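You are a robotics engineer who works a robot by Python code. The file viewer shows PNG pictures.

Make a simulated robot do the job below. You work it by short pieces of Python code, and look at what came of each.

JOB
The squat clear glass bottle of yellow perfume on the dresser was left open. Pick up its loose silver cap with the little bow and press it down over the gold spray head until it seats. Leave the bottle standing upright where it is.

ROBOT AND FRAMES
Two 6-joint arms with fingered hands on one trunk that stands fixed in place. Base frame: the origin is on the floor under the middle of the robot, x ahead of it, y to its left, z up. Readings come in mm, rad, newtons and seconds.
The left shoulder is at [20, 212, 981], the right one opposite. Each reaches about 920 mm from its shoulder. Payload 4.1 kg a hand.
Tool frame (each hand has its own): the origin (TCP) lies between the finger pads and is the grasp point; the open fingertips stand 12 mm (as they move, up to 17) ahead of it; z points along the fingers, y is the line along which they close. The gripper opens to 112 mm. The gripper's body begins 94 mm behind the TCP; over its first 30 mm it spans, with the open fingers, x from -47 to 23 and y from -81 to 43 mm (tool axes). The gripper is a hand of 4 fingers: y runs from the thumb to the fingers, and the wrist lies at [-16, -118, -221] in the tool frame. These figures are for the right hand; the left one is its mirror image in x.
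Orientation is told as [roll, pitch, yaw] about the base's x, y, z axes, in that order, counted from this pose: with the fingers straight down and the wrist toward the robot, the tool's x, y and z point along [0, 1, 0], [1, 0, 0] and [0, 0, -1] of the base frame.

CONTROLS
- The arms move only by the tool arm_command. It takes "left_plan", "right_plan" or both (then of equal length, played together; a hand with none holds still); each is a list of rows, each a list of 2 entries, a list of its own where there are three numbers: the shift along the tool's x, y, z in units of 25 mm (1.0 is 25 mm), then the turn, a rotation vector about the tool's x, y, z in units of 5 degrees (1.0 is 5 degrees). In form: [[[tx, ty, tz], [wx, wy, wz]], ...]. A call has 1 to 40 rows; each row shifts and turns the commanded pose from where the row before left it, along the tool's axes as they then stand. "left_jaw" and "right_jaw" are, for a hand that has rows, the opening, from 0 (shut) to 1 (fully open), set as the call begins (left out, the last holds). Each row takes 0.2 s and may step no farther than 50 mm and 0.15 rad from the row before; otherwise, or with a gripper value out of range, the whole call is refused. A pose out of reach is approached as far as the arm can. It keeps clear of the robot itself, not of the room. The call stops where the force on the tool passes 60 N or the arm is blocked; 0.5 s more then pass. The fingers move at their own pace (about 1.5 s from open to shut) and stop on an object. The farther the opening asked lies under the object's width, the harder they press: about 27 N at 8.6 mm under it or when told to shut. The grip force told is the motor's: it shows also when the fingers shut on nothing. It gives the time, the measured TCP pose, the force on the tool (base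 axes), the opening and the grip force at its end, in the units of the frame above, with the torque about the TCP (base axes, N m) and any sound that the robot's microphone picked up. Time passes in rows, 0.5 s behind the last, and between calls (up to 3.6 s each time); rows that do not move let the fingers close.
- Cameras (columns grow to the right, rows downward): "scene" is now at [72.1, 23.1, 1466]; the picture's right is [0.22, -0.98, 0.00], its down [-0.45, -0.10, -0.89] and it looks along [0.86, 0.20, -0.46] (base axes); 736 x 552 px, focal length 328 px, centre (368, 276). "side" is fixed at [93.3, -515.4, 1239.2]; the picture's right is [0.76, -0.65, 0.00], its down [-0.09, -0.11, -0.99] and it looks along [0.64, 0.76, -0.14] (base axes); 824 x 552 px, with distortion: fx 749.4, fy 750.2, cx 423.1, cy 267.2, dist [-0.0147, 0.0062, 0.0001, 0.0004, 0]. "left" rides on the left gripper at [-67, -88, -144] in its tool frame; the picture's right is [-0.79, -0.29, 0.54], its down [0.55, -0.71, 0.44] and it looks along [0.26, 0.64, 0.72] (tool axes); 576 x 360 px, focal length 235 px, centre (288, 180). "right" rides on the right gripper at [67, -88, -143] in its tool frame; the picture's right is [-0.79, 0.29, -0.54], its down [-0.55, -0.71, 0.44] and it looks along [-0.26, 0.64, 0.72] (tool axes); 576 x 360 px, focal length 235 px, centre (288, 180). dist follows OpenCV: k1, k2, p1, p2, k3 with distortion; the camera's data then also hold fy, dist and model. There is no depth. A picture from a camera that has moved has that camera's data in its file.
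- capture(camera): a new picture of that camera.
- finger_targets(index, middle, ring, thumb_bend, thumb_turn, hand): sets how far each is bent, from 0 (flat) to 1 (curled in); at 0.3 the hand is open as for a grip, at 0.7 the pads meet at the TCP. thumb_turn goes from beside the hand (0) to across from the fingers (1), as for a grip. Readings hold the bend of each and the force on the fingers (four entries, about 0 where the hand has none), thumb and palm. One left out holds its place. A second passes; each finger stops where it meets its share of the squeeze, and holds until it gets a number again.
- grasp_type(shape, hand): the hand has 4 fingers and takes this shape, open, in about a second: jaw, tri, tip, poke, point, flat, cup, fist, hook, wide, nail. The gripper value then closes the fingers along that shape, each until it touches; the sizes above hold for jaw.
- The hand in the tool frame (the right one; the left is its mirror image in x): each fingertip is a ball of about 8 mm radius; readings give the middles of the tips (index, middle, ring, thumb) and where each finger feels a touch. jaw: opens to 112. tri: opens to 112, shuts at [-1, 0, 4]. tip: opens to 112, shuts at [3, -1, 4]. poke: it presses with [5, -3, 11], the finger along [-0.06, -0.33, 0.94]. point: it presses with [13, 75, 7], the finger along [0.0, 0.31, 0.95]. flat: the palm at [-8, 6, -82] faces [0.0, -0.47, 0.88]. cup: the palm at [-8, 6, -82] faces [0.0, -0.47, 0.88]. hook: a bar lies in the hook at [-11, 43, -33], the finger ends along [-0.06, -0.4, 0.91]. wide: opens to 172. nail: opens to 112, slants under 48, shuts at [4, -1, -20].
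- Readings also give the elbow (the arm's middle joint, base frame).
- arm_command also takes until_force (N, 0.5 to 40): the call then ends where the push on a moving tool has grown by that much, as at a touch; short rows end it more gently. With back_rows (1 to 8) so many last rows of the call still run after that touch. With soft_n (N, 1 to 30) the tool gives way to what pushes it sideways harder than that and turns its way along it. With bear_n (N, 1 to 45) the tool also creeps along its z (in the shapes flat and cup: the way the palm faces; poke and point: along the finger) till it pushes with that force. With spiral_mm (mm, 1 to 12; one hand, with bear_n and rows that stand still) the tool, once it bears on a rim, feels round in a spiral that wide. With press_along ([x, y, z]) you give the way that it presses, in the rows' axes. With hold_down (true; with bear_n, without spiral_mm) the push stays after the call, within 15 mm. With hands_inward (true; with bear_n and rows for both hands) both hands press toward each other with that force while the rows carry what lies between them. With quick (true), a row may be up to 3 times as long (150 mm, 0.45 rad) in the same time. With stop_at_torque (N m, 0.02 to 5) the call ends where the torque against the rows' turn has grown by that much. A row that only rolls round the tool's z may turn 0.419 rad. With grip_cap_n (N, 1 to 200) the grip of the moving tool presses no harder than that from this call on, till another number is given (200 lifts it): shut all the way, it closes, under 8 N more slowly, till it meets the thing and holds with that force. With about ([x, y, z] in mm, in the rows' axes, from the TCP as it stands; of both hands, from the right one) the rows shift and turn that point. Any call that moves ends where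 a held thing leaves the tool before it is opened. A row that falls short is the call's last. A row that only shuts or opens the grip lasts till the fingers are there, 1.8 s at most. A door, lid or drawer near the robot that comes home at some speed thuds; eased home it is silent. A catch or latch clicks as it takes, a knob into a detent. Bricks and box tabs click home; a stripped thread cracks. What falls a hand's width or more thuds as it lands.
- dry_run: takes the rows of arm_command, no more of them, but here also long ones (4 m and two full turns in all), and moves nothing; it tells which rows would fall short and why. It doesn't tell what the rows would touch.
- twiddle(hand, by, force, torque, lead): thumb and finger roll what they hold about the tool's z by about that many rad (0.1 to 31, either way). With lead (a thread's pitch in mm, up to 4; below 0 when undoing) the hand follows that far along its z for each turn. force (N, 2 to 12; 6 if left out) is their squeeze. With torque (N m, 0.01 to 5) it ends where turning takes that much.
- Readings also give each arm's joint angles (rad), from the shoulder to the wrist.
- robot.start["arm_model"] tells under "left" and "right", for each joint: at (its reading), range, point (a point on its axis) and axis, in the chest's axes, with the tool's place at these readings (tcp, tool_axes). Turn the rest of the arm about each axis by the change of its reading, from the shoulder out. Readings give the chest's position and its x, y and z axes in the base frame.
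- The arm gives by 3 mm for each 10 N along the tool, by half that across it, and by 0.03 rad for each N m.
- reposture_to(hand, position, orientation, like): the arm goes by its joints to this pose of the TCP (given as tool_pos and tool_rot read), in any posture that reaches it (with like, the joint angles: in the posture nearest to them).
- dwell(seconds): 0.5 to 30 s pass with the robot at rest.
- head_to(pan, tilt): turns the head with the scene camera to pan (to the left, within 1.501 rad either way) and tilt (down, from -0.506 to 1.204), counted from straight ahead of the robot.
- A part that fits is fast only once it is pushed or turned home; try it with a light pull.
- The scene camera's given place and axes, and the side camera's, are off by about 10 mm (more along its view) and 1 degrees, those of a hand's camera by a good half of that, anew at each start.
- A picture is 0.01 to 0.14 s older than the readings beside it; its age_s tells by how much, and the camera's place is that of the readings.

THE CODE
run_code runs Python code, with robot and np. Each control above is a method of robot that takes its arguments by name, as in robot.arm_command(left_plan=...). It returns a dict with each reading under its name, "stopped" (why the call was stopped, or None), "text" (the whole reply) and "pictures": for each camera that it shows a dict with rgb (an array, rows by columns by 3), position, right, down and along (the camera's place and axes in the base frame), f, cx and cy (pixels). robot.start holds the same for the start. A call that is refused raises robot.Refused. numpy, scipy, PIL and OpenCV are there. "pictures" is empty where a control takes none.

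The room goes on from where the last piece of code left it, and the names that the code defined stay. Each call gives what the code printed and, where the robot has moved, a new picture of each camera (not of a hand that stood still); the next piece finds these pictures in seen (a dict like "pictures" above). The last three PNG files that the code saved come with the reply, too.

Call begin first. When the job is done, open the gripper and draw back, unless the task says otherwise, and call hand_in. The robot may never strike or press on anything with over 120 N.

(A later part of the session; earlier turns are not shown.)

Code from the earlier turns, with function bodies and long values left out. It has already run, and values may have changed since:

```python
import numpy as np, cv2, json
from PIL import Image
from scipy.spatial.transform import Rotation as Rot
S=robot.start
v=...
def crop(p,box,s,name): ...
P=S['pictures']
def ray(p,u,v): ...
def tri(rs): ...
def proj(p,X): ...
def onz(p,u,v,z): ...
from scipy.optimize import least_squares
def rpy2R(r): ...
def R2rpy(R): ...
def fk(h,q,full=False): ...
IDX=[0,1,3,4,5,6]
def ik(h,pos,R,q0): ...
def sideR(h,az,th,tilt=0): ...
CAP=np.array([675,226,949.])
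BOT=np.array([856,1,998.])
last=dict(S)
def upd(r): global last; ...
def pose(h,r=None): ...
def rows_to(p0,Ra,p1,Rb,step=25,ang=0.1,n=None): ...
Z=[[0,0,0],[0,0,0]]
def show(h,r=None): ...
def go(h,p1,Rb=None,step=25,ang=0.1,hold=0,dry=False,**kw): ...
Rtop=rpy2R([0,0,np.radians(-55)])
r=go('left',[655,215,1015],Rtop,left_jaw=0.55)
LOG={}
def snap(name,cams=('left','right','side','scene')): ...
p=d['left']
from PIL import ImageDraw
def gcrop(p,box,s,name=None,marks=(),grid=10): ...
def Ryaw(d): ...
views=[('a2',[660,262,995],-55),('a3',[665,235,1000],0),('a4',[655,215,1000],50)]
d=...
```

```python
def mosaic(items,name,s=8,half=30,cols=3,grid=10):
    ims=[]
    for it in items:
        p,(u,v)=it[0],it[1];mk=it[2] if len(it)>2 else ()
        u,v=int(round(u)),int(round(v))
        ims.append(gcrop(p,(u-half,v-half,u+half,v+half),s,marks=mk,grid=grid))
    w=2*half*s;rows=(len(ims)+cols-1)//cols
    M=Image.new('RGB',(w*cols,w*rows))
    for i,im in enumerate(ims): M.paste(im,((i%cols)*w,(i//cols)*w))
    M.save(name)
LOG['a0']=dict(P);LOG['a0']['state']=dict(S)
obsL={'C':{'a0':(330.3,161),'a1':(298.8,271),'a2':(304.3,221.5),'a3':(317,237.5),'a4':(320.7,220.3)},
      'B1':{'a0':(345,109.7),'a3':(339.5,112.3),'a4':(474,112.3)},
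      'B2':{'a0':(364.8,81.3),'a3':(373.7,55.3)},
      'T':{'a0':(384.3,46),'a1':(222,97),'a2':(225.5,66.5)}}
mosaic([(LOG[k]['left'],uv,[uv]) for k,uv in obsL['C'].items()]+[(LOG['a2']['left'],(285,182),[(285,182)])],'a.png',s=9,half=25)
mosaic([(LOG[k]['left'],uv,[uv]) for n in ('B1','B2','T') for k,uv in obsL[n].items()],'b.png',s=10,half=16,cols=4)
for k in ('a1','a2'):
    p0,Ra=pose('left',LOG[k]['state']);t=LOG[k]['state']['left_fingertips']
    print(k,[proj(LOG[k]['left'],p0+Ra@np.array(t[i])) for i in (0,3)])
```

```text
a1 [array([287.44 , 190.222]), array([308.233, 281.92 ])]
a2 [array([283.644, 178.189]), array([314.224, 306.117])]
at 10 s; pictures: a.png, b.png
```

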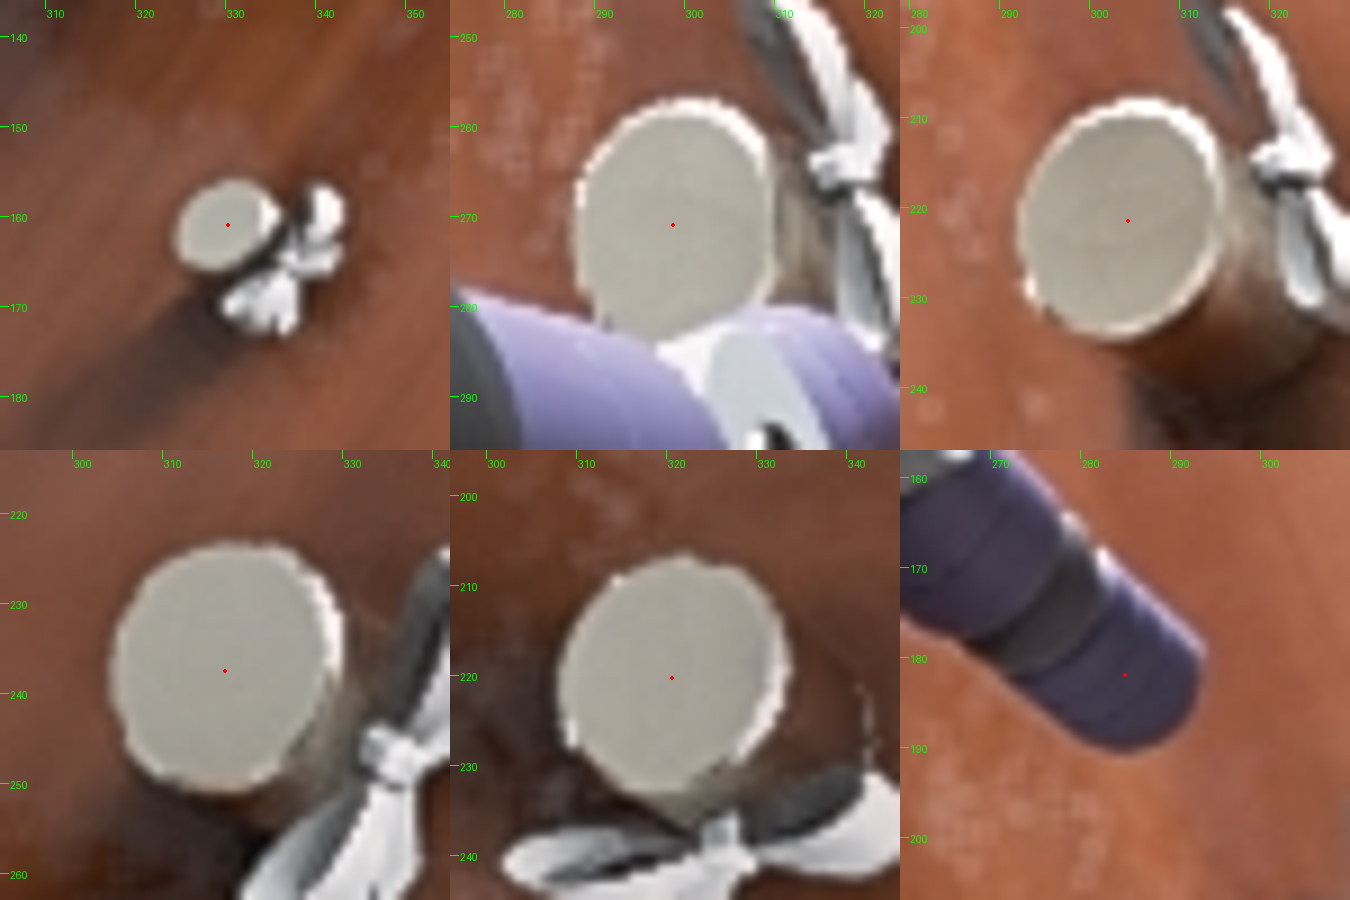

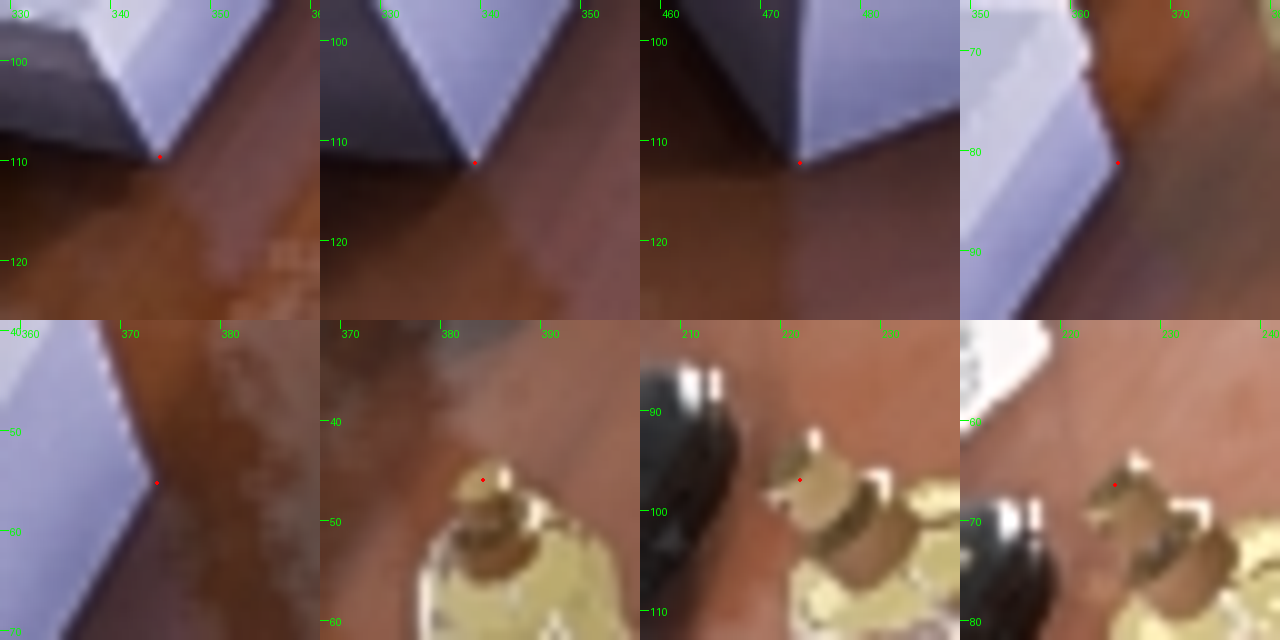

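```python
OBS=[]  # (point, logname, cam, u, v, sigma)
def add(n,k,c,u,v,s=0.6): OBS.append((n,k,c,u,v,s))
for k,uv in {'a0':(330.2,160.9),'a1':(298.9,270.7),'a2':(303.5,221.1),'a3':(317.2,237.2),'a4':(321,219.9)}.items(): add('C',k,'left',*uv)
for n in ('B1','B2'):
    for k,uv in obsL[n].items(): add(n,k,'left',*uv)
for k,uv in {'a0':(384.3,45.9),'a1':(221.2,95.5),'a2':(225.2,66.2)}.items(): add('T',k,'left',*uv)
add('C','a0','side',395.3,389.8);add('C','a0','scene',343.5,341.7);add('C','a0','right',89.8,50)
add('T','a0','side',627.5,363);add('T','a0','scene',441.7,297);add('T','a0','right',256.4,82.6)
add('B1','a0','side',350+691/4,330+287/4);add('B1','a0','scene',388,320);add('B1','a0','right',50+683/5,20+238/5)
add('B2','a0','side',350+993/4,330+311/4);add('B2','a0','scene',300+710/6,270+258/6);add('B2','a0','right',50+893/5,20+318/5)
add(('left',0),'a2','left',284.5,181.7,0.8);add(('left',0),'a1','left',288.2,194.7,0.8)
add(('left',3),'a1','side',356,343.7,0.8);add(('left',0),'a1','side',412.3,350,0.8)
add(('right',3),'a0','side',433,268,1.5)
CAMS=['left','right','side','scene']
CAL={c:np.zeros(6) for c in CAMS}
def cor(p,c,e=None):
    e=CAL[c] if e is None else e
    M=np.c_[p['right'],p['down'],p['along']]
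    U,_,Vt=np.linalg.svd(M);M=U@Vt
    q=dict(p);q['position']=np.array(p['position'])+M@e[:3]
    M2=M@Rot.from_rotvec(e[3:]).as_matrix()
    q['right'],q['down'],q['along']=M2.T;return q
def tipw(h,i,st):
    p0,Ra=pose(h,st);return p0+Ra@np.array(st[h+'_fingertips'][i])
PT={'C':CAP.copy(),'T':BOT.copy(),'B1':np.array([827,142,921.]),'B2':np.array([884,61,921.])}
def ba(verbose=True):
    names=sorted({o[0] for o in OBS if isinstance(o[0],str)})
    for n in names:
        if n not in PT: PT[n]=tri([ray(cor(LOG[k][c],c),u,v) for m,k,c,u,v,s in OBS if m==n])[0]
    x0=np.r_[np.concatenate([CAL[c] for c in CAMS]),np.concatenate([PT[n] for n in names])]
    def f(x):
        cal={c:x[6*i:6*i+6] for i,c in enumerate(CAMS)};pt={n:x[24+3*i:27+3*i] for i,n in enumerate(names)}
        r=[]
        for n,k,c,u,v,s in OBS:
            X=pt[n] if isinstance(n,str) else tipw(n[0],n[1],LOG[k]['state'])
            r+=list((proj(cor(LOG[k][c],c,cal[c]),X)-[u,v])/s)
        for c in CAMS:
            sp,sr=(4,0.008) if c in('left','right') else (8,0.014)
            r+=list(cal[c][:3]/[sp,sp,sp*1.5])+list(cal[c][3:]/sr)
        r.append((pt['B1'][2]-pt['B2'][2])/0.3)
        return np.array(r)
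    s=least_squares(f,x0,x_scale=np.r_[np.tile([1,1,1,.003,.003,.003],4),np.ones(3*len(names))],loss='soft_l1',f_scale=2)
    cov=np.linalg.inv(s.jac.T@s.jac);sd=np.sqrt(np.diag(cov))
    for i,c in enumerate(CAMS): CAL[c]=s.x[6*i:6*i+6];print(c,CAL[c][:3],np.degrees(CAL[c][3:]))
    for i,n in enumerate(names): PT[n]=s.x[24+3*i:27+3*i];print(n,PT[n],sd[24+3*i:27+3*i])
    if verbose:
        for i,o in enumerate(OBS):
            e=s.fun[2*i:2*i+2]*o[5]
            if np.linalg.norm(e)>verbose: print(o[:3],e)
ba(0.7)
```

```text
left [-2.006 -3.297 11.394] [ 0.125  0.375 -0.683]
right [ 2.505  0.369 -0.083] [-0.303  0.208  0.038]
side [ 0.3   -8.059  2.804] [-0.386  0.293  0.164]
scene [-3.004  0.848 -9.65 ] [-0.121 -0.122  0.545]
B1 [833.945 143.829 915.839] [1.603 0.953 1.54 ]
B2 [888.948  60.717 915.849] [2.125 1.275 1.548]
C [683.587 231.771 941.724] [0.488 0.417 0.983]
T [859.869  -0.882 995.499] [1.984 1.498 1.423]
('C', 'a1', 'left') [1.054 0.446]
('C', 'a3', 'left') [-0.337 -0.899]
(('left', 0), 'a2', 'left') [-0.321  0.709]
(('left', 3), 'a1', 'side') [-0.348 -0.878]
at 10 s; pictures: none, as the robot has not moved
```

```python
def cp(k,c): return cor(LOG[k][c],c)
mosaic([(LOG[k]['left'],uv) for k,uv in (('a1',(310,268)),('a2',(314,220)),('a3',(328,245)),('a4',(325,230)))],'a.png',s=10,half=32,cols=2)
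def circ(c,r,n=36): return [np.array(c)+r*np.array([np.cos(a),np.sin(a),0]) for a in np.linspace(0,2*np.pi,n,endpoint=False)]
mosaic([(LOG[k]['left'],uv,[proj(cp(k,'left'),X) for X in circ(PT['C'],13)+circ(PT['C']-[0,0,26],13)]) for k,uv in (('a1',(310,268)),('a2',(314,220)),('a3',(328,245)),('a4',(325,230)))],'b.png',s=10,half=32,cols=2)
```

```text
at 10 s; pictures: a.png, b.png
```

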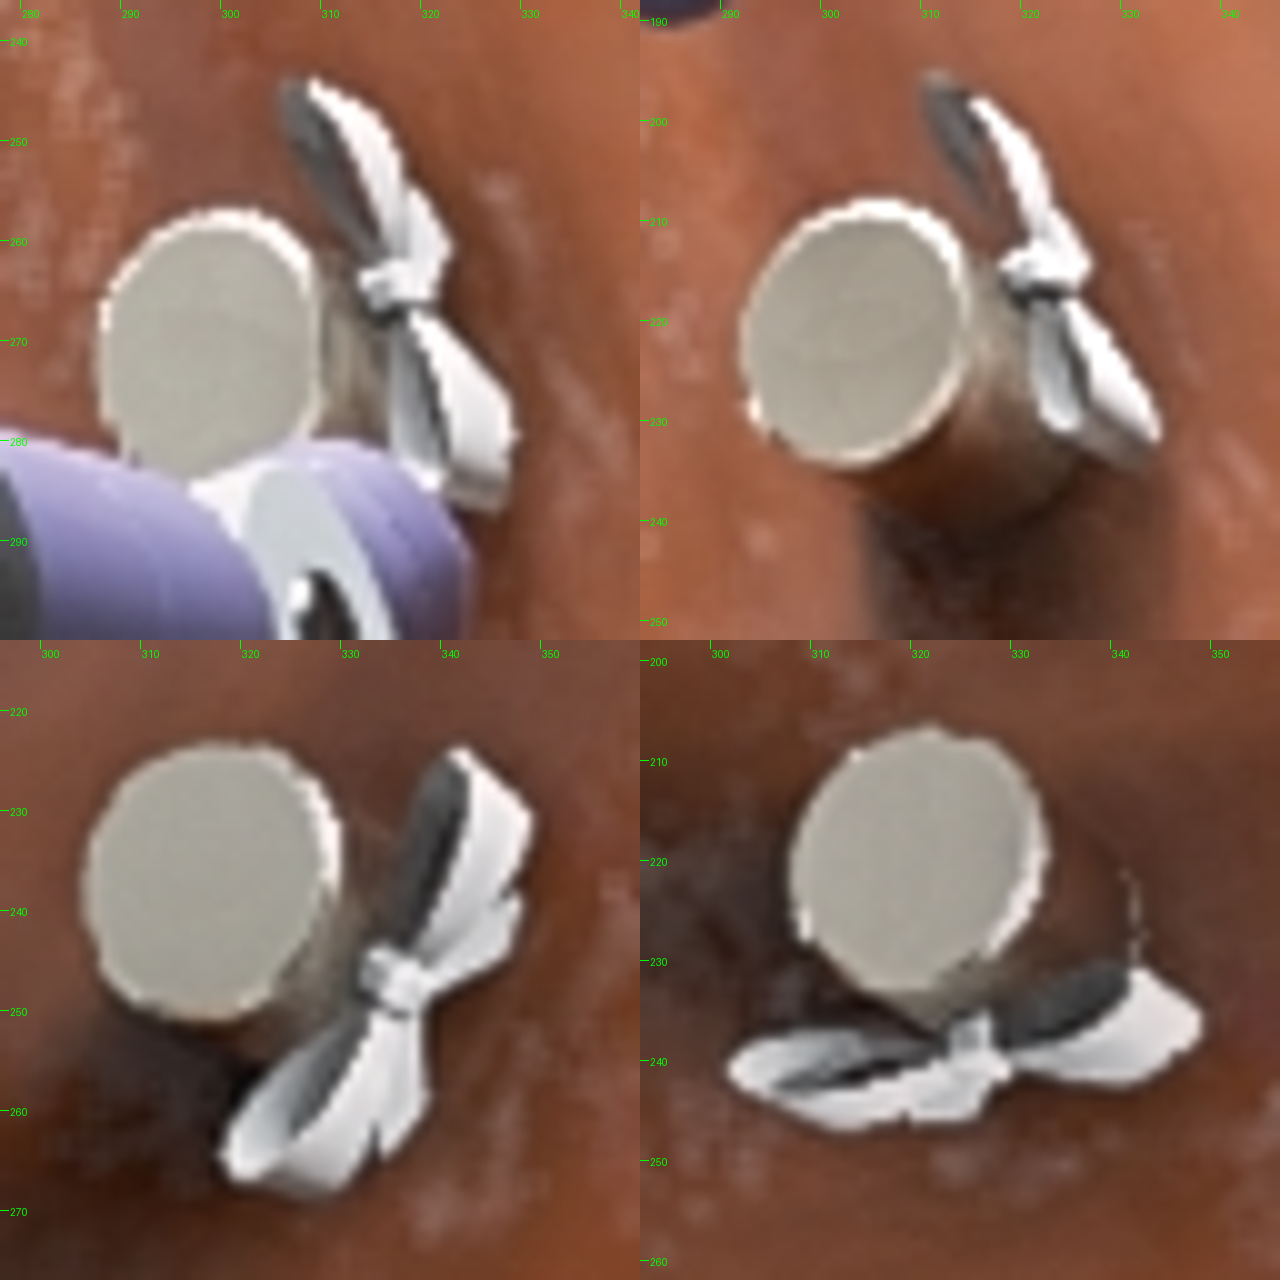

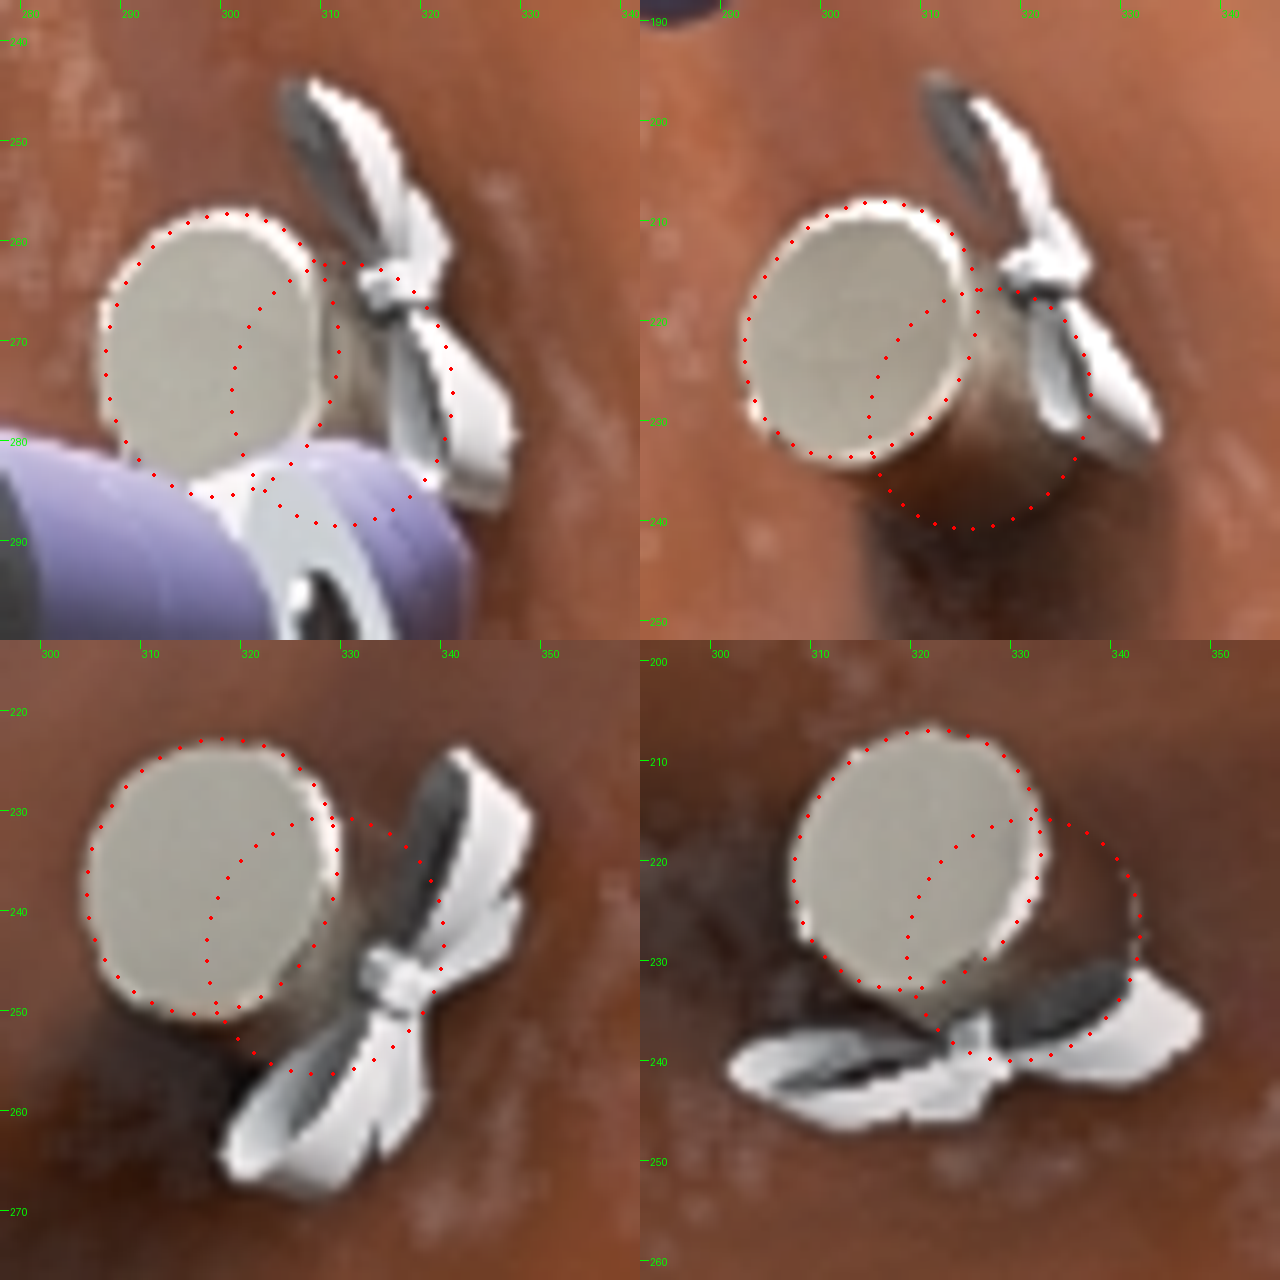

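```python
WR=tri([ray(cp(k,c),u,v) for k,c,u,v in (('a1','left',307.5,244.3),('a2','left',311.5,195.5),('a3','left',342,224),('a4','left',342,231),('a1','side',406,394.5))])
WL=tri([ray(cp(k,c),u,v) for k,c,u,v in (('a2','left',324.5,230.5),('a3','left',319.5,266.5),('a4','left',302,241),('a1','side',376,391.3))])
print(WR,WL);m=(WR[0]+WL[0])/2-PT['C'];print(m,np.degrees(np.arctan2(m[1],m[0])));d=WR[0]-WL[0];print(np.linalg.norm(d),np.degrees(np.arctan2(d[1],d[0])))
def invR(h,az,th):
    R=sideR(h,az,th);return R@np.diag([-1,-1,1.])
q0=last['left_joint angles']
for yw in (-70,-60,30,60,80,100,120):
    for c in ((683,232),(630,260)):
        print('top',yw,c,*ik('left',np.array([*c,945.]),Ryaw(yw),q0))
for th in (28,32,36):
    for az in (5,15,25):
        print('inv bottle',th,az,*ik('left',PT['T']+[0,0,10],invR('left',az,th),[-.3,1.1,0,.9,-1.5,.5,-.5]))
for az in (-30,-15,0,15,35):
    for c in ((683,232),(630,260)):
        print('inv cap',az,c,*ik('left',np.array([*c,935.]),invR('left',az,32),[-.3,1.1,0,.9,-1.5,.5,-.5]))
```

```text
(array([680.351, 205.594, 943.302]), [0.2, 0.3, 0.7, 0.7, 0.4]) (array([657.8  , 239.836, 943.654]), [0.9, 0.7, 0.3, 0.3])
[-14.511  -9.056   1.754] -148.03353230534202
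41.002798162476076 -56.63237864240808
top -70 (683, 232) [ 0.198  1.136  0.     0.291 -2.838 -1.519  1.698] 9.96683828991965
top -70 (630, 260) [ 0.255  0.847  0.     0.877 -2.823 -1.29   1.557] 2.749296734720065e-13
top -60 (683, 232) [ 0.192  1.036  0.     0.506 -2.861 -1.341  1.817] 1.548995054930095e-12
top -60 (630, 260) [ 0.043  0.777  0.     0.904  0.251  1.168 -1.212] 2.679166862798533e-13
top 30 (683, 232) [-0.203  0.731  0.     1.456 -1.142  0.797  1.404] 3.3214777928403067e-12
top 30 (630, 260) [-0.157  0.567  0.     1.744 -1.28   0.719  1.554] 2.6164684029463605e-13
top 60 (683, 232) [-0.274  0.897  0.     1.171 -1.055  1.218  1.732] 2.734418398124982e-13
top 60 (630, 260) [-0.246  0.704  0.     1.535 -1.131  1.118  1.885] 2.8540336283785274e-13
top 80 (683, 232) [-0.293  1.107  0.     0.736 -0.971  1.558  1.818] 1.3656351635814326e-11
top 80 (630, 260) [-0.273  0.833  0.     1.288 -1.001  1.389  2.04 ] 1.9683042341529193e-11
top 100 (683, 232) [-0.294  1.268  0.     0.393 -0.946  1.792  1.963] 19.693331540679736
top 100 (630, 260) [-0.273  1.007  0.     0.919 -0.89   1.685  2.157] 2.593317538261641e-13
top 120 (683, 232) [-0.288  1.266  0.     0.38  -0.865  1.883  2.265] 45.12240735080142
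top 120 (630, 260) [-0.254  1.247  0.     0.375 -0.85   2.003  2.219] 10.239628003578607
inv bottle 28 5 [-0.153  1.315  0.     0.369 -2.607 -0.532  0.902] 2.066522777191275
inv bottle 28 15 [-0.29   1.144  0.     0.91  -1.565  0.002 -0.06 ] 6.426374511040313
inv bottle 28 25 [-0.37   1.222  0.     0.752 -1.311  0.236 -0.22 ] 1.7819515481993908e-12
inv bottle 32 5 [-0.152  1.309  0.     0.355 -2.653 -0.571  0.983] 10.520704428270657
inv bottle 32 15 [-0.286  1.128  0.     0.938 -1.593 -0.005  0.006] 16.576003737225605
inv bottle 32 25 [-0.416  1.327  0.     0.411 -0.668  0.431 -0.829] 4.211198940948386
inv bottle 36 5 [-0.151  1.303  0.     0.344 -2.688 -0.608  1.053] 19.09567744615781
inv bottle 36 15 [-0.383  1.321  0.     0.267 -0.153  0.562 -1.364] 15.390034068683018
inv bottle 36 25 [-0.417  1.322  0.     0.383 -0.571  0.476 -0.884] 12.090005387848244
inv cap -30 (683, 232) [ 0.218  0.898  0.     0.817  0.817  1.335 -2.907] 3.1328747461745155e-12
inv cap -30 (630, 260) [ 0.281  0.761  0.     1.054  0.819  1.321 -3.002] 5.62481707151827
inv cap -15 (683, 232) [ 0.193  0.741  0.     1.173  0.924  0.953 -2.962] 5.874629040217461e-13
inv cap -15 (630, 260) [ 0.253  0.625  0.     1.337  0.914  0.978 -3.002] 9.166409854706023
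inv cap 0 (683, 232) [ 0.186  0.605  0.     1.858 -1.425 -0.575 -0.646] 1.5618490723008157e-12
inv cap 0 (630, 260) [ 0.2    0.532  0.     1.538  1.047  0.651 -3.002] 13.051956381762881
inv cap 15 (683, 232) [ 0.006  0.576  0.     1.925 -0.635 -0.419 -1.15 ] 3.3638560144251426e-13
inv cap 15 (630, 260) [ 0.073  0.459  0.     2.116 -0.661 -0.501 -1.181] 2.692668593561115e-13
inv cap 35 (683, 232) [ 0.031  0.618  0.     1.87  -2.862  0.453  1.302] 22.091900196196878
inv cap 35 (630, 260) [ 0.065  0.501  0.     2.058 -2.862  0.513  1.295] 32.07432195872939
at 10 s; pictures: none, as the robot has not moved
```

```python
def pinchR(az,th,l=np.array([-5.5,41,2.])):
    # left hand; az: heading of the approach, th: slant below level; the pinch line l (tool) lies level
    ey=l/np.linalg.norm(l);ez=np.array([0,0,1.])-ey*ey[2];ez/=np.linalg.norm(ez);ex=np.cross(ey,ez)
    return sideR('left',az,th)@np.c_[ex,ey,ez].T
qf=[-.36,1.2,0,.86,1.57,-.6,-.5]
for th in (32,34,36,38):
    for az in (-30,-40,-50):
        print('bottle',th,az,*ik('left',PT['T']+[0,0,25],pinchR(az,th),qf))
for az in (-10,-20,-30,-40):
    q,e=ik('left',np.array([683,232,936.]),pinchR(az,34),qf);print('cap',az,q,round(e,1),fk('left',q,True)[2][3],fk('left',q,True)[2][5])
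for n,uv in (('giftbox',(403,376)),('pearlR',(366,372)),('pearlL',(338,367)),('cloth',(302,361)),('cloth2',(220,388))):
    print(n,onz(cp('a1','side'),*uv,916))
```

```text
bottle 32 -30 [-0.351  1.387  0.     0.041  2.173 -0.877 -1.146] 15.476339558494537
bottle 32 -40 [-0.293  1.362  0.     0.068  2.38  -0.777 -1.389] 5.987053430579732
bottle 32 -50 [-0.224  1.34   0.     0.114  2.65  -0.682 -1.695] 2.289529646097163
bottle 34 -30 [-0.352  1.382  0.     0.042  2.183 -0.893 -1.175] 19.239922486613832
bottle 34 -40 [-0.295  1.358  0.     0.068  2.38  -0.796 -1.41 ] 9.808778670781233
bottle 34 -50 [-0.23   1.336  0.     0.111  2.634 -0.705 -1.703] 5.914894919144076
bottle 36 -30 [-0.353  1.378  0.     0.043  2.191 -0.908 -1.202] 23.078403743845517
bottle 36 -40 [-0.298  1.354  0.     0.068  2.378 -0.815 -1.431] 13.68654915575672
bottle 36 -50 [-0.235  1.333  0.     0.109  2.619 -0.726 -1.711] 9.586753374558498
bottle 38 -30 [-0.353  1.373  0.     0.044  2.198 -0.923 -1.228] 26.98488177529999
bottle 38 -40 [-0.301  1.35   0.     0.068  2.376 -0.833 -1.45 ] 17.61463756653897
bottle 38 -50 [-0.241  1.33   0.     0.106  2.603 -0.747 -1.719] 13.300227963426758
cap -10 [-0.229  0.747  0.     1.541  1.411 -0.946  0.075] 0.0 [ 292.13   237.508 1235.412] [ 484.242  135.145 1055.881]
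cap -20 [-0.182  0.687  0.     1.629  1.273 -0.778  0.085] 0.0 [ 279.728  257.775 1245.301] [ 470.443  171.131 1055.882]
cap -30 [-0.127  0.641  0.     1.682  1.114 -0.604  0.106] 0.0 [ 269.715  276.789 1250.887] [ 463.102  208.966 1055.882]
cap -40 [-0.07   0.612  0.     1.705  0.91  -0.429  0.172] 0.0 [ 263.043  293.175 1252.529] [ 462.444  247.501 1055.884]
giftbox [784.859 341.788 916.   ]
pearlR [754.978 395.544 916.   ]
pearlL [737.808 446.764 916.   ]
cloth [713.105 514.096 916.   ]
cloth2 [548.082 467.799 916.   ]
at 10 s; pictures: none, as the robot has not moved
```

```python
qA=[-.36,1.2,0,.86,-1.57,.6,2.6]
def fmt(q,e): return np.array2string(q[IDX],precision=2)+(' ok' if e<.05 else ' X%.1f'%e)
for th in (26,29,32,35):
    for az in (-35,-45,-55,-62):
        print('A',th,az,'above',fmt(*ik('left',PT['T']+[0,0,25],pinchR(az,th),qA)),' seated',fmt(*ik('left',PT['T']+[0,0,-3],pinchR(az,th),qA)))
for az in (-35,-45,-55,-65,-75):
    for c in ((683,232),(730,160),(760,100)):
        print('cap',az,c,fmt(*ik('left',np.array([*c,936.]),pinchR(az,32),qA)))
```

```text
A 26 -35 above [-0.37  1.19  0.88 -1.68  0.62  2.96] ok  seated [-0.35  1.22  0.89 -1.72  0.62  3.  ] X4.1
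A 26 -45 above [-0.3   1.13  0.97 -1.78  0.41  2.97] ok  seated [-0.29  1.16  0.97 -1.82  0.41  3.  ] X4.8
A 26 -55 above [-0.25  1.12  0.95 -1.72  0.2   2.8 ] ok  seated [-0.21  1.14  0.97 -1.93  0.18  3.  ] X2.1
A 26 -62 above [-0.3   1.18  0.69 -0.61  0.24  1.66] ok  seated [-0.18  1.16  0.93 -1.8   0.04  2.81] ok
A 29 -35 above [-0.39  1.23  0.78 -1.51  0.66  2.76] ok  seated [-0.36  1.23  0.86 -1.64  0.64  2.91] ok
A 29 -45 above [-0.33  1.15  0.9  -1.57  0.45  2.73] ok  seated [-0.3   1.16  0.96 -1.75  0.43  2.91] ok
A 29 -55 above [-0.29  1.14  0.87 -1.33  0.27  2.4 ] ok  seated [-0.25  1.15  0.95 -1.68  0.22  2.74] ok
A 29 -62 above [-0.32  1.24  0.53 -0.49  0.39  1.5 ] ok  seated [-0.29  1.2   0.75 -0.77  0.22  1.79] ok
A 32 -35 above [-0.42  1.31  0.57 -1.31  0.73  2.5 ] ok  seated [-0.39  1.27  0.74 -1.47  0.68  2.7 ] ok
A 32 -45 above [-0.36  1.19  0.78 -1.35  0.51  2.48] ok  seated [-0.33  1.19  0.88 -1.54  0.47  2.68] ok
A 32 -55 above [-0.33  1.19  0.72 -1.01  0.38  2.05] ok  seated [-0.29  1.17  0.87 -1.33  0.3   2.37] ok
A 32 -62 above [-0.33  1.3   0.35 -0.44  0.53  1.41] X2.2  seated [-0.31  1.25  0.58 -0.58  0.37  1.56] ok
A 35 -35 above [-0.43  1.35  0.44 -1.2   0.78  2.34] X5.1  seated [-0.42  1.39  0.44 -1.23  0.77  2.37] X0.5
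A 35 -45 above [-0.39  1.28  0.54 -1.09  0.63  2.17] ok  seated [-0.36  1.23  0.76 -1.32  0.54  2.43] ok
A 35 -55 above [-0.36  1.3   0.41 -0.74  0.57  1.72] X0.9  seated [-0.33  1.22  0.71 -1.03  0.4   2.04] ok
A 35 -62 above [-0.34  1.3   0.36 -0.5   0.55  1.43] X6.2  seated [-0.32  1.33  0.36 -0.49  0.53  1.42] X1.6
cap -35 (683, 232) [-0.01  0.58  1.84 -1.9   0.43  3.  ] X60.4
cap -35 (730, 160) [-0.15  0.75  1.66 -1.82  0.53  3.  ] X51.5
cap -35 (760, 100) [-0.25  0.88  1.5  -1.76  0.6   3.  ] X43.0
cap -45 (683, 232) [ 0.07  0.57  1.82 -2.06  0.24  3.  ] X56.8
cap -45 (730, 160) [-0.07  0.72  1.67 -1.98  0.33  3.  ] X47.8
cap -45 (760, 100) [-0.17  0.84  1.53 -1.91  0.4   3.  ] X40.0
cap -55 (683, 232) [ 0.01  0.6   1.8   0.09 -0.32  0.81] ok
cap -55 (730, 160) [ 0.01  0.72  1.62 -2.13  0.12  3.  ] X44.7
cap -55 (760, 100) [-0.09  0.84  1.51 -2.06  0.19  3.  ] X36.8
cap -65 (683, 232) [ 0.1   0.61  1.84 -0.57 -0.35  1.3 ] ok
cap -65 (730, 160) [-0.06  0.74  1.62 -0.26 -0.23  1.1 ] ok
cap -65 (760, 100) [-0.15  0.86  1.33  0.38 -0.05  0.52] X1.0
cap -75 (683, 232) [ 0.21  0.65  1.79 -1.19 -0.44  1.74] ok
cap -75 (730, 160) [ 0.06  0.76  1.64 -1.05 -0.33  1.71] ok
cap -75 (760, 100) [-0.05  0.86  1.5  -0.95 -0.24  1.69] ok
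at 10 s; pictures: none, as the robot has not moved
```

```python
Rg=Ryaw(-49.5);mid=np.array([-2.7,-0.5,4])
def tcp_for(pt,R,m=mid): return np.array(pt,float)-R@m
c=PT['C'].copy()
go('left',tcp_for([c[0],c[1],985],Rg),Rg,left_jaw=0.45)
go('left',tcp_for([c[0],c[1],955],Rg),Rg,step=10,hold=1)
d=snap('b1')
p=cp('b1','left');u,v=proj(p,c)
mk=[proj(p,X) for X in circ(c,13)+circ(c-[0,0,26],13)]+[(*proj(p,tipw('left',i,last)),(0,255,255)) for i in (0,3)]
gcrop(p,(u-55,v-55,u+55,v+65),8,'a.png',mk)
p=cp('b1','side');mk=[proj(p,X) for X in circ(c,13)]+[(*proj(p,tipw('left',i,last)),(0,255,255)) for i in range(4)]
gcrop(p,(340,320,450,425),8,'b.png',mk)
```

```text
t 13.9 stop None pos [687.2, 234.0, 989.4] rot [0.002, 0.003, -0.866] F [0.4, -0.5, 0.2] M [0.05, 0.01, 0.03] w 48.8 g 0.1
   q [-0.045, 0.986, 0.0, 0.386, 0.14, 1.358, -0.897] tips [[-9.2, 32.5, 5.0], [11.5, -15.2, -35.4], [27.1, -21.1, -44.9], [-0.1, -34.2, 3.9]] ff [0.1, 0.1, 0.1, 0.1, 0.1, 0.1]
t 15.3 stop None pos [684.0, 232.3, 958.2] rot [0.002, 0.004, -0.863] F [0.6, -0.4, 0.3] M [0.02, -0.03, 0.03] w 48.8 g 0.1
   q [-0.028, 0.922, 0.0, 0.628, 0.154, 1.185, -0.937] tips [[-9.2, 32.5, 5.0], [11.5, -15.2, -35.4], [27.1, -21.1, -44.9], [-0.1, -34.2, 3.9]] ff [0.1, 0.0, 0.0, 0.1, 0.0, 0.0]
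at 15 s; pictures: scene, left, side, a.png, b.png
```

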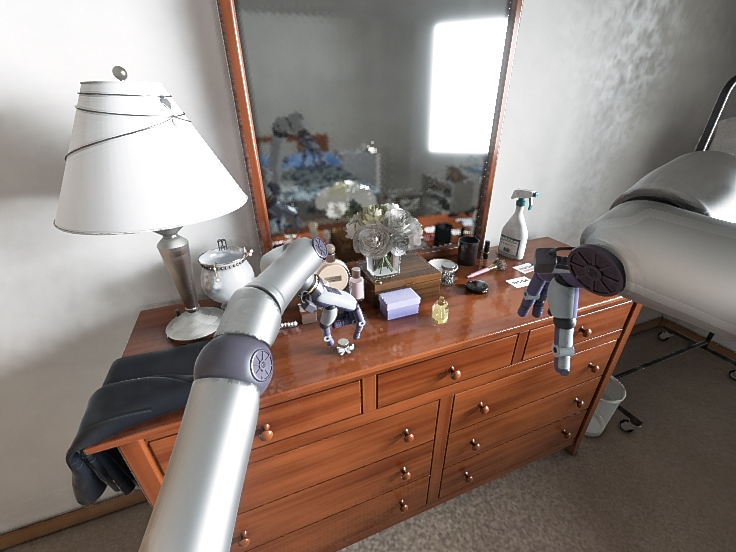

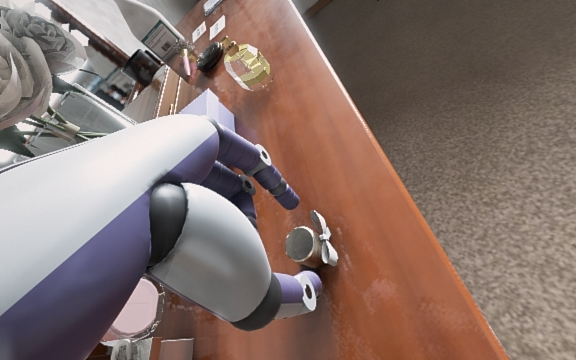

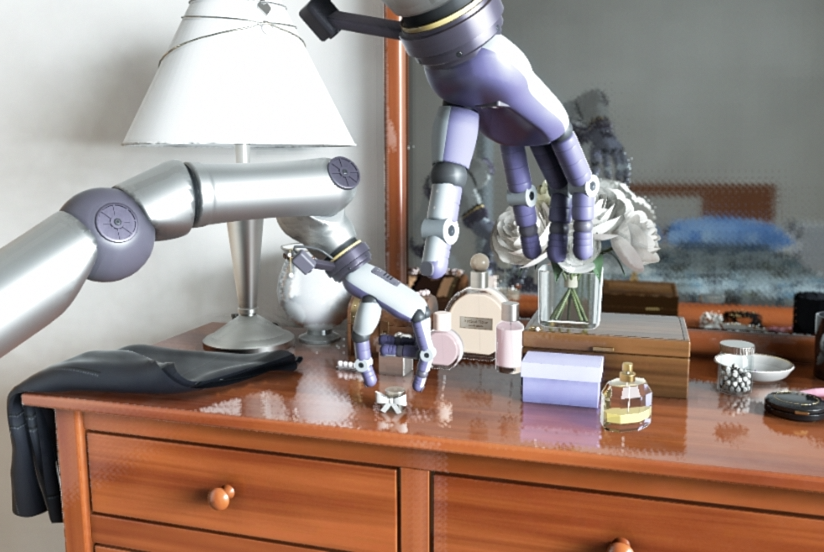

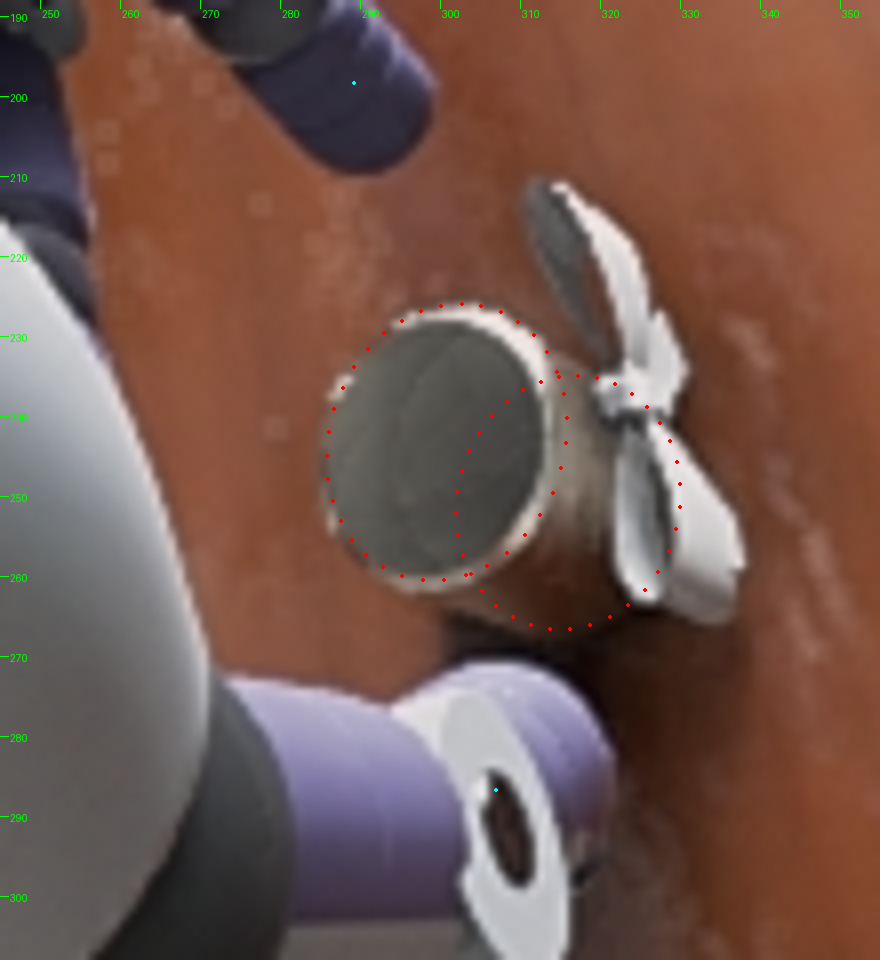

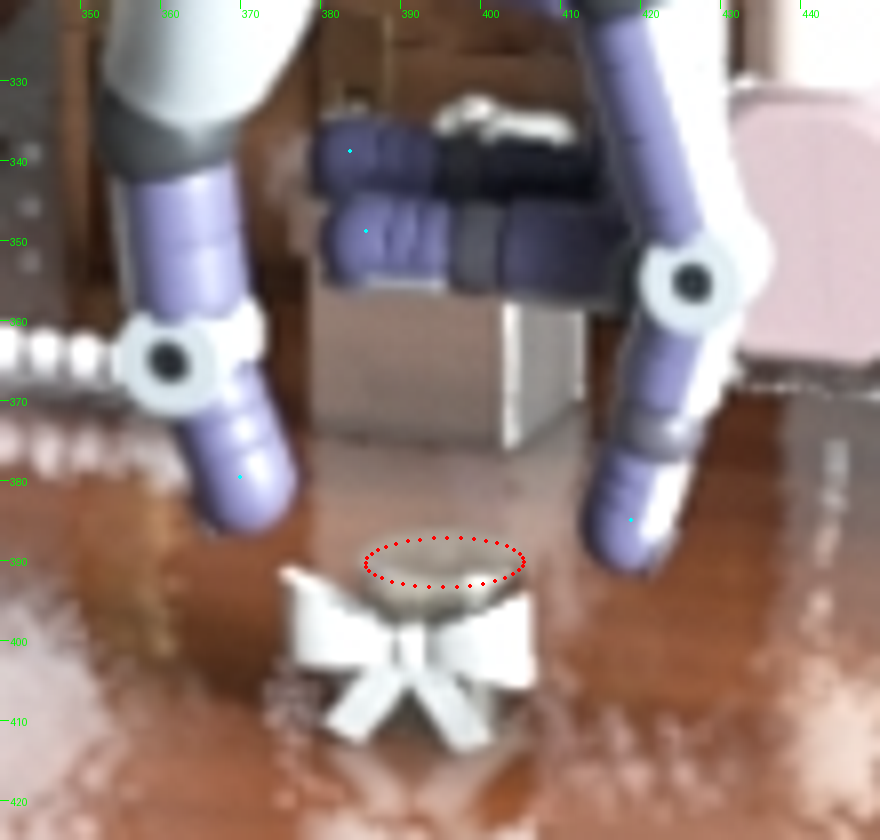

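```python
go('left',tcp_for([c[0],c[1],932],Rg),Rg,step=6,hold=1,until_force=4)
r=upd(robot.arm_command(left_plan=[Z]*10,left_jaw=0.0,grip_cap_n=7));show('left');print(r['text'])
d=snap('b2')
p=cp('b2','left');u,v=proj(p,c)
mk=[proj(p,X) for X in circ(c,13)+circ(c-[0,0,26],13)]+[(*proj(p,tipw('left',i,last)),(0,255,255)) for i in (0,3)]
gcrop(p,(u-55,v-55,u+55,v+65),8,'a.png',mk)
p=cp('b2','side');mk=[proj(p,X) for X in circ(c,13)]+[(*proj(p,tipw('left',i,last)),(0,255,255)) for i in range(4)]
gcrop(p,(340,320,450,425),8,'b.png',mk)
print(tipw('left',0,last),tipw('left',3,last))
```

```text
t 16.7 stop None pos [687.4, 233.0, 935.4] rot [-0.001, -0.005, -0.861] F [0.2, -0.7, 0.3] M [0.01, -0.02, 0.02] w 48.8 g 0.1
   q [-0.012, 0.93, 0.0, 0.681, 0.173, 1.126, -0.967] tips [[-9.2, 32.5, 5.0], [11.5, -15.2, -35.4], [27.1, -21.1, -44.9], [-0.1, -34.2, 3.9]] ff [0.0, 0.0, 0.0, 0.0, 0.1, 0.1]
t 19.7 stop None pos [687.4, 233.0, 935.7] rot [-0.001, -0.005, -0.861] F [0.0, -0.3, 0.0] M [0.0, 0.03, 0.0] w 17.6 g 3.3
   q [-0.012, 0.93, 0.0, 0.679, 0.173, 1.126, -0.967] tips [[-7.1, 14.8, 4.9], [11.0, -18.7, -46.4], [27.4, -23.3, -56.8], [0.2, -23.8, 3.6]] ff [4.6, 0.0, 0.1, 0.0, 4.3, 0.0]
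    left_touch: [[-4.3, 9.3, 5.5], -, -, [1.2, -15.6, 4.2]]
time_s: 19.7
left_tool_pos: [687.4, 233.0, 935.7]
left_tool_rot: [-0.001, -0.005, -0.861]
left_contact_force: [0.0, -0.3, 0.0]
left_mean force: [-0.07, 0.15, 0.27]
left_moment: [0.0, 0.03, 0.0]
left_gripper_width: 17.6
left_grip_force: 3.3
left_shape: tip
left_bend: [0.64, 0.97, 0.99, 0.61, 1.0]
left_finger forces: [4.6, 0.0, 0.1, 0.0, 4.3, 0.0]
left_fingertips: [[-7.1, 14.8, 4.9], [11.0, -18.7, -46.4], [27.4, -23.3, -56.8], [0.2, -23.8, 3.6]]
left_touch: [[-4.3, 9.3, 5.5], -, -, [1.2, -15.6, 4.2]]
left_joint angles: [-0.012, 0.93, 0.0, 0.679, 0.173, 1.126, -0.967]
left_elbow: [337.3, 274.8, 1164.0]
right_tool_pos: [483.6, -138.2, 1174.8]
right_tool_rot: [0.0, -0.002, 0.092]
right_contact_force: [0.0, -0.1, -0.1]
right_mean force: [0.07, -0.02, -0.11]
right_moment: [0.02, 0.01, -0.02]
right_gripper_width: 111.7
right_grip_force: 0.1
right_shape: jaw
right_bend: [0.3, 0.3, 0.3, 0.3, 0.97]
right_finger forces: [0.0, 0.1, 0.0, 0.0, 0.0, 0.0]
right_fingertips: [[12.4, 62.7, 4.8], [-10.4, 64.3, 4.2], [-33.7, 63.7, 0.1], [0.7, -64.0, 1.7]]
right_joint angles: [-0.618, 0.173, 0.0, 1.607, -0.661, 1.031, 0.66]
right_elbow: [100.4, -284.3, 1337.3]
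left joints allow a turn about the tool's z of: [0.0, -0.524]
chest position: [0.0, -0.0, 980.1]
chest axes: [[1.0, 0.0, 0.0], [0.0, 1.0, 0.0], [0.0, 0.0, 1.0]]
head pan, tilt: [0.223, 0.482]
[691.672 217.126 930.881] [672.051 251.166 931.981]
at 20 s; pictures: scene, left, side, a.png, b.png
```

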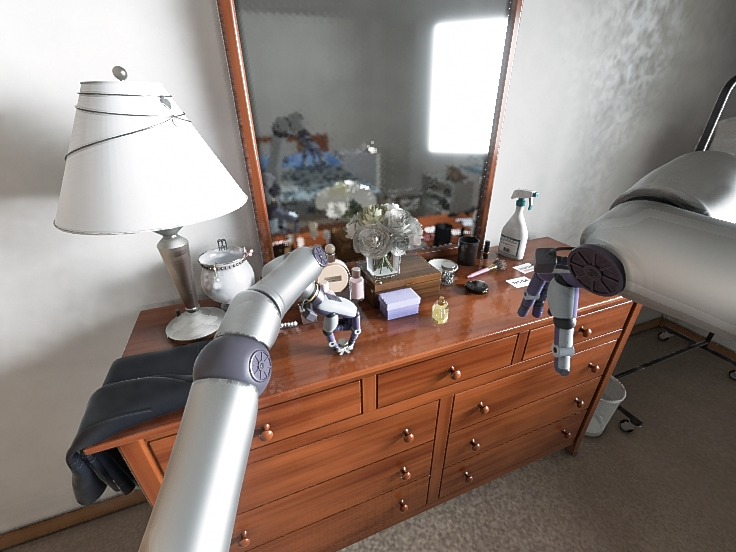

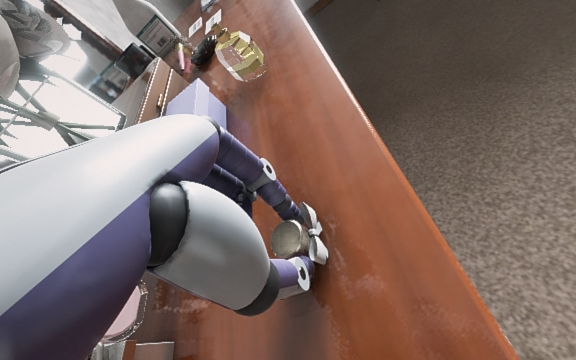

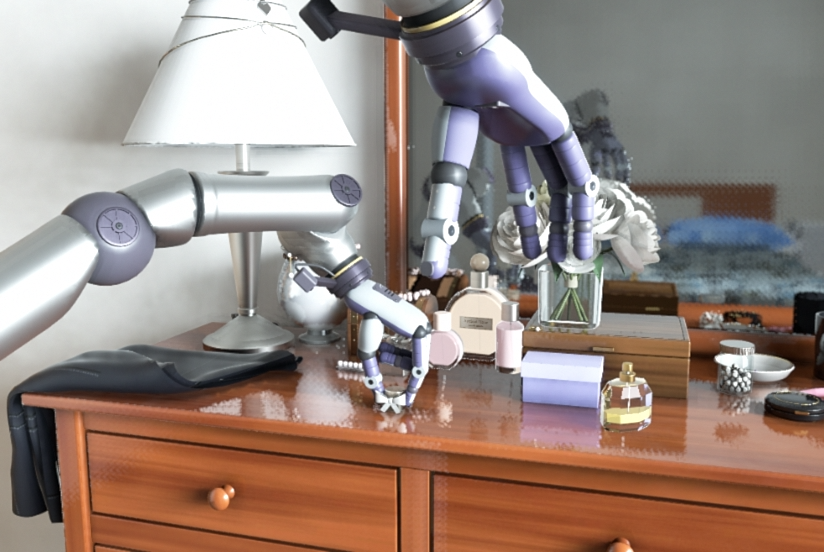

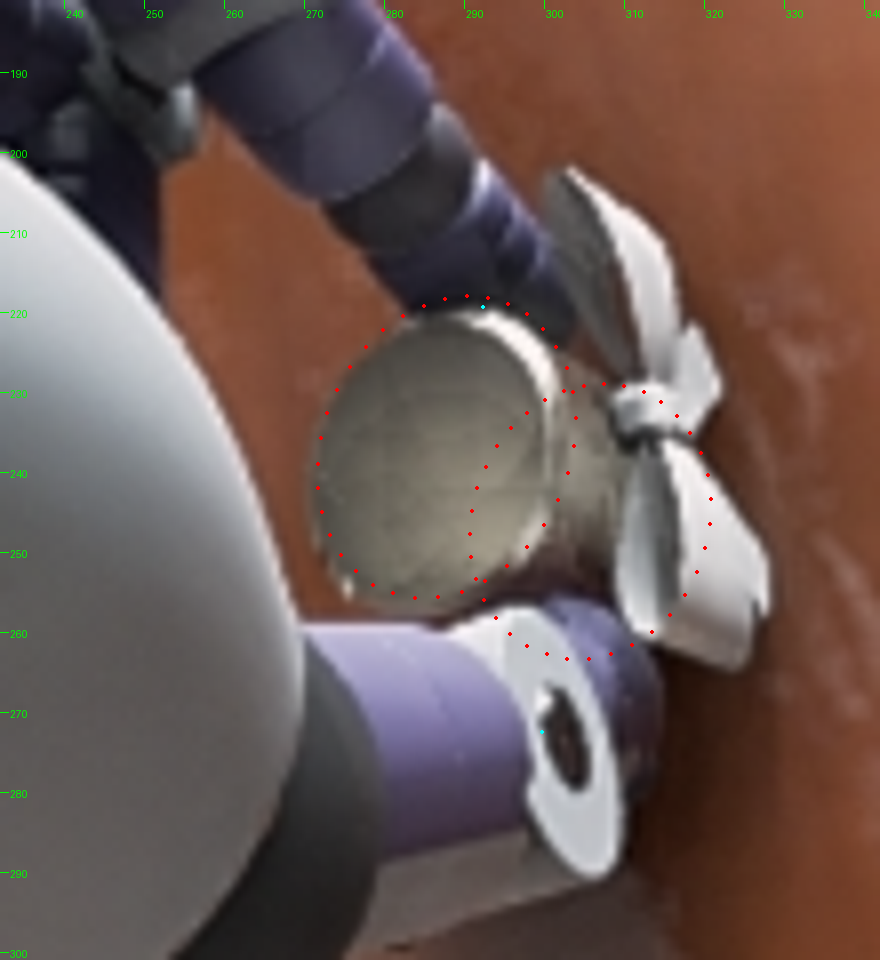

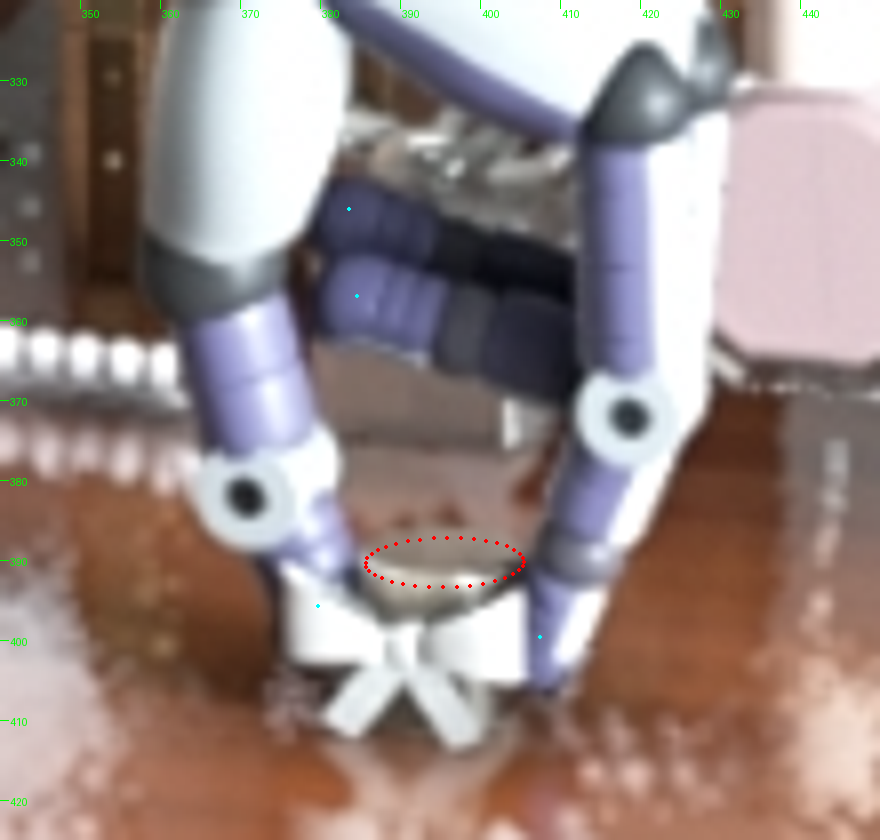

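```python
p0,Ra=pose('left');Z0=p0[2]
r=upd(robot.arm_command(left_plan=rows_to(p0,Ra,p0+[0,0,18],Ra,step=5)+[Z],grip_cap_n=10));show('left')
midc=np.array([-2,-3.3,4.5])
Rt=Ryaw(-49.5+103)
p1=tcp_for([684,228,Z0+18-4.5],Rt,midc)
go('left',p1,Rt,dry=True)
d=snap('b3')
gcrop(d['side'],(340,300,450,425),8,'b.png')
```

```text
t 20.8 stop None pos [687.2, 234.3, 953.3] rot [-0.001, -0.005, -0.861] F [-0.5, -0.3, -0.7] M [0.01, -0.01, 0.0] w 17.7 g 4.4
   q [-0.021, 0.935, 0.0, 0.613, 0.164, 1.185, -0.946] tips [[-7.1, 14.8, 4.9], [11.4, -18.7, -49.0], [28.2, -22.8, -58.7], [0.2, -22.0, 3.1]] ff [5.1, 0.0, 0.0, 0.0, 5.0, 0.1]
    left_touch: [[-4.2, 9.7, 4.8], -, -, [0.6, -16.2, 3.2]]
every row is in reach
left fingertips at the last pose, as now bent (base frame): [[699.0, 238.0, 949.0], [665.0, 222.0, 1003.0], [649.0, 229.0, 1013.0], [671.0, 213.0, 951.0]]
at 21 s; pictures: scene, left, side, b.png
```

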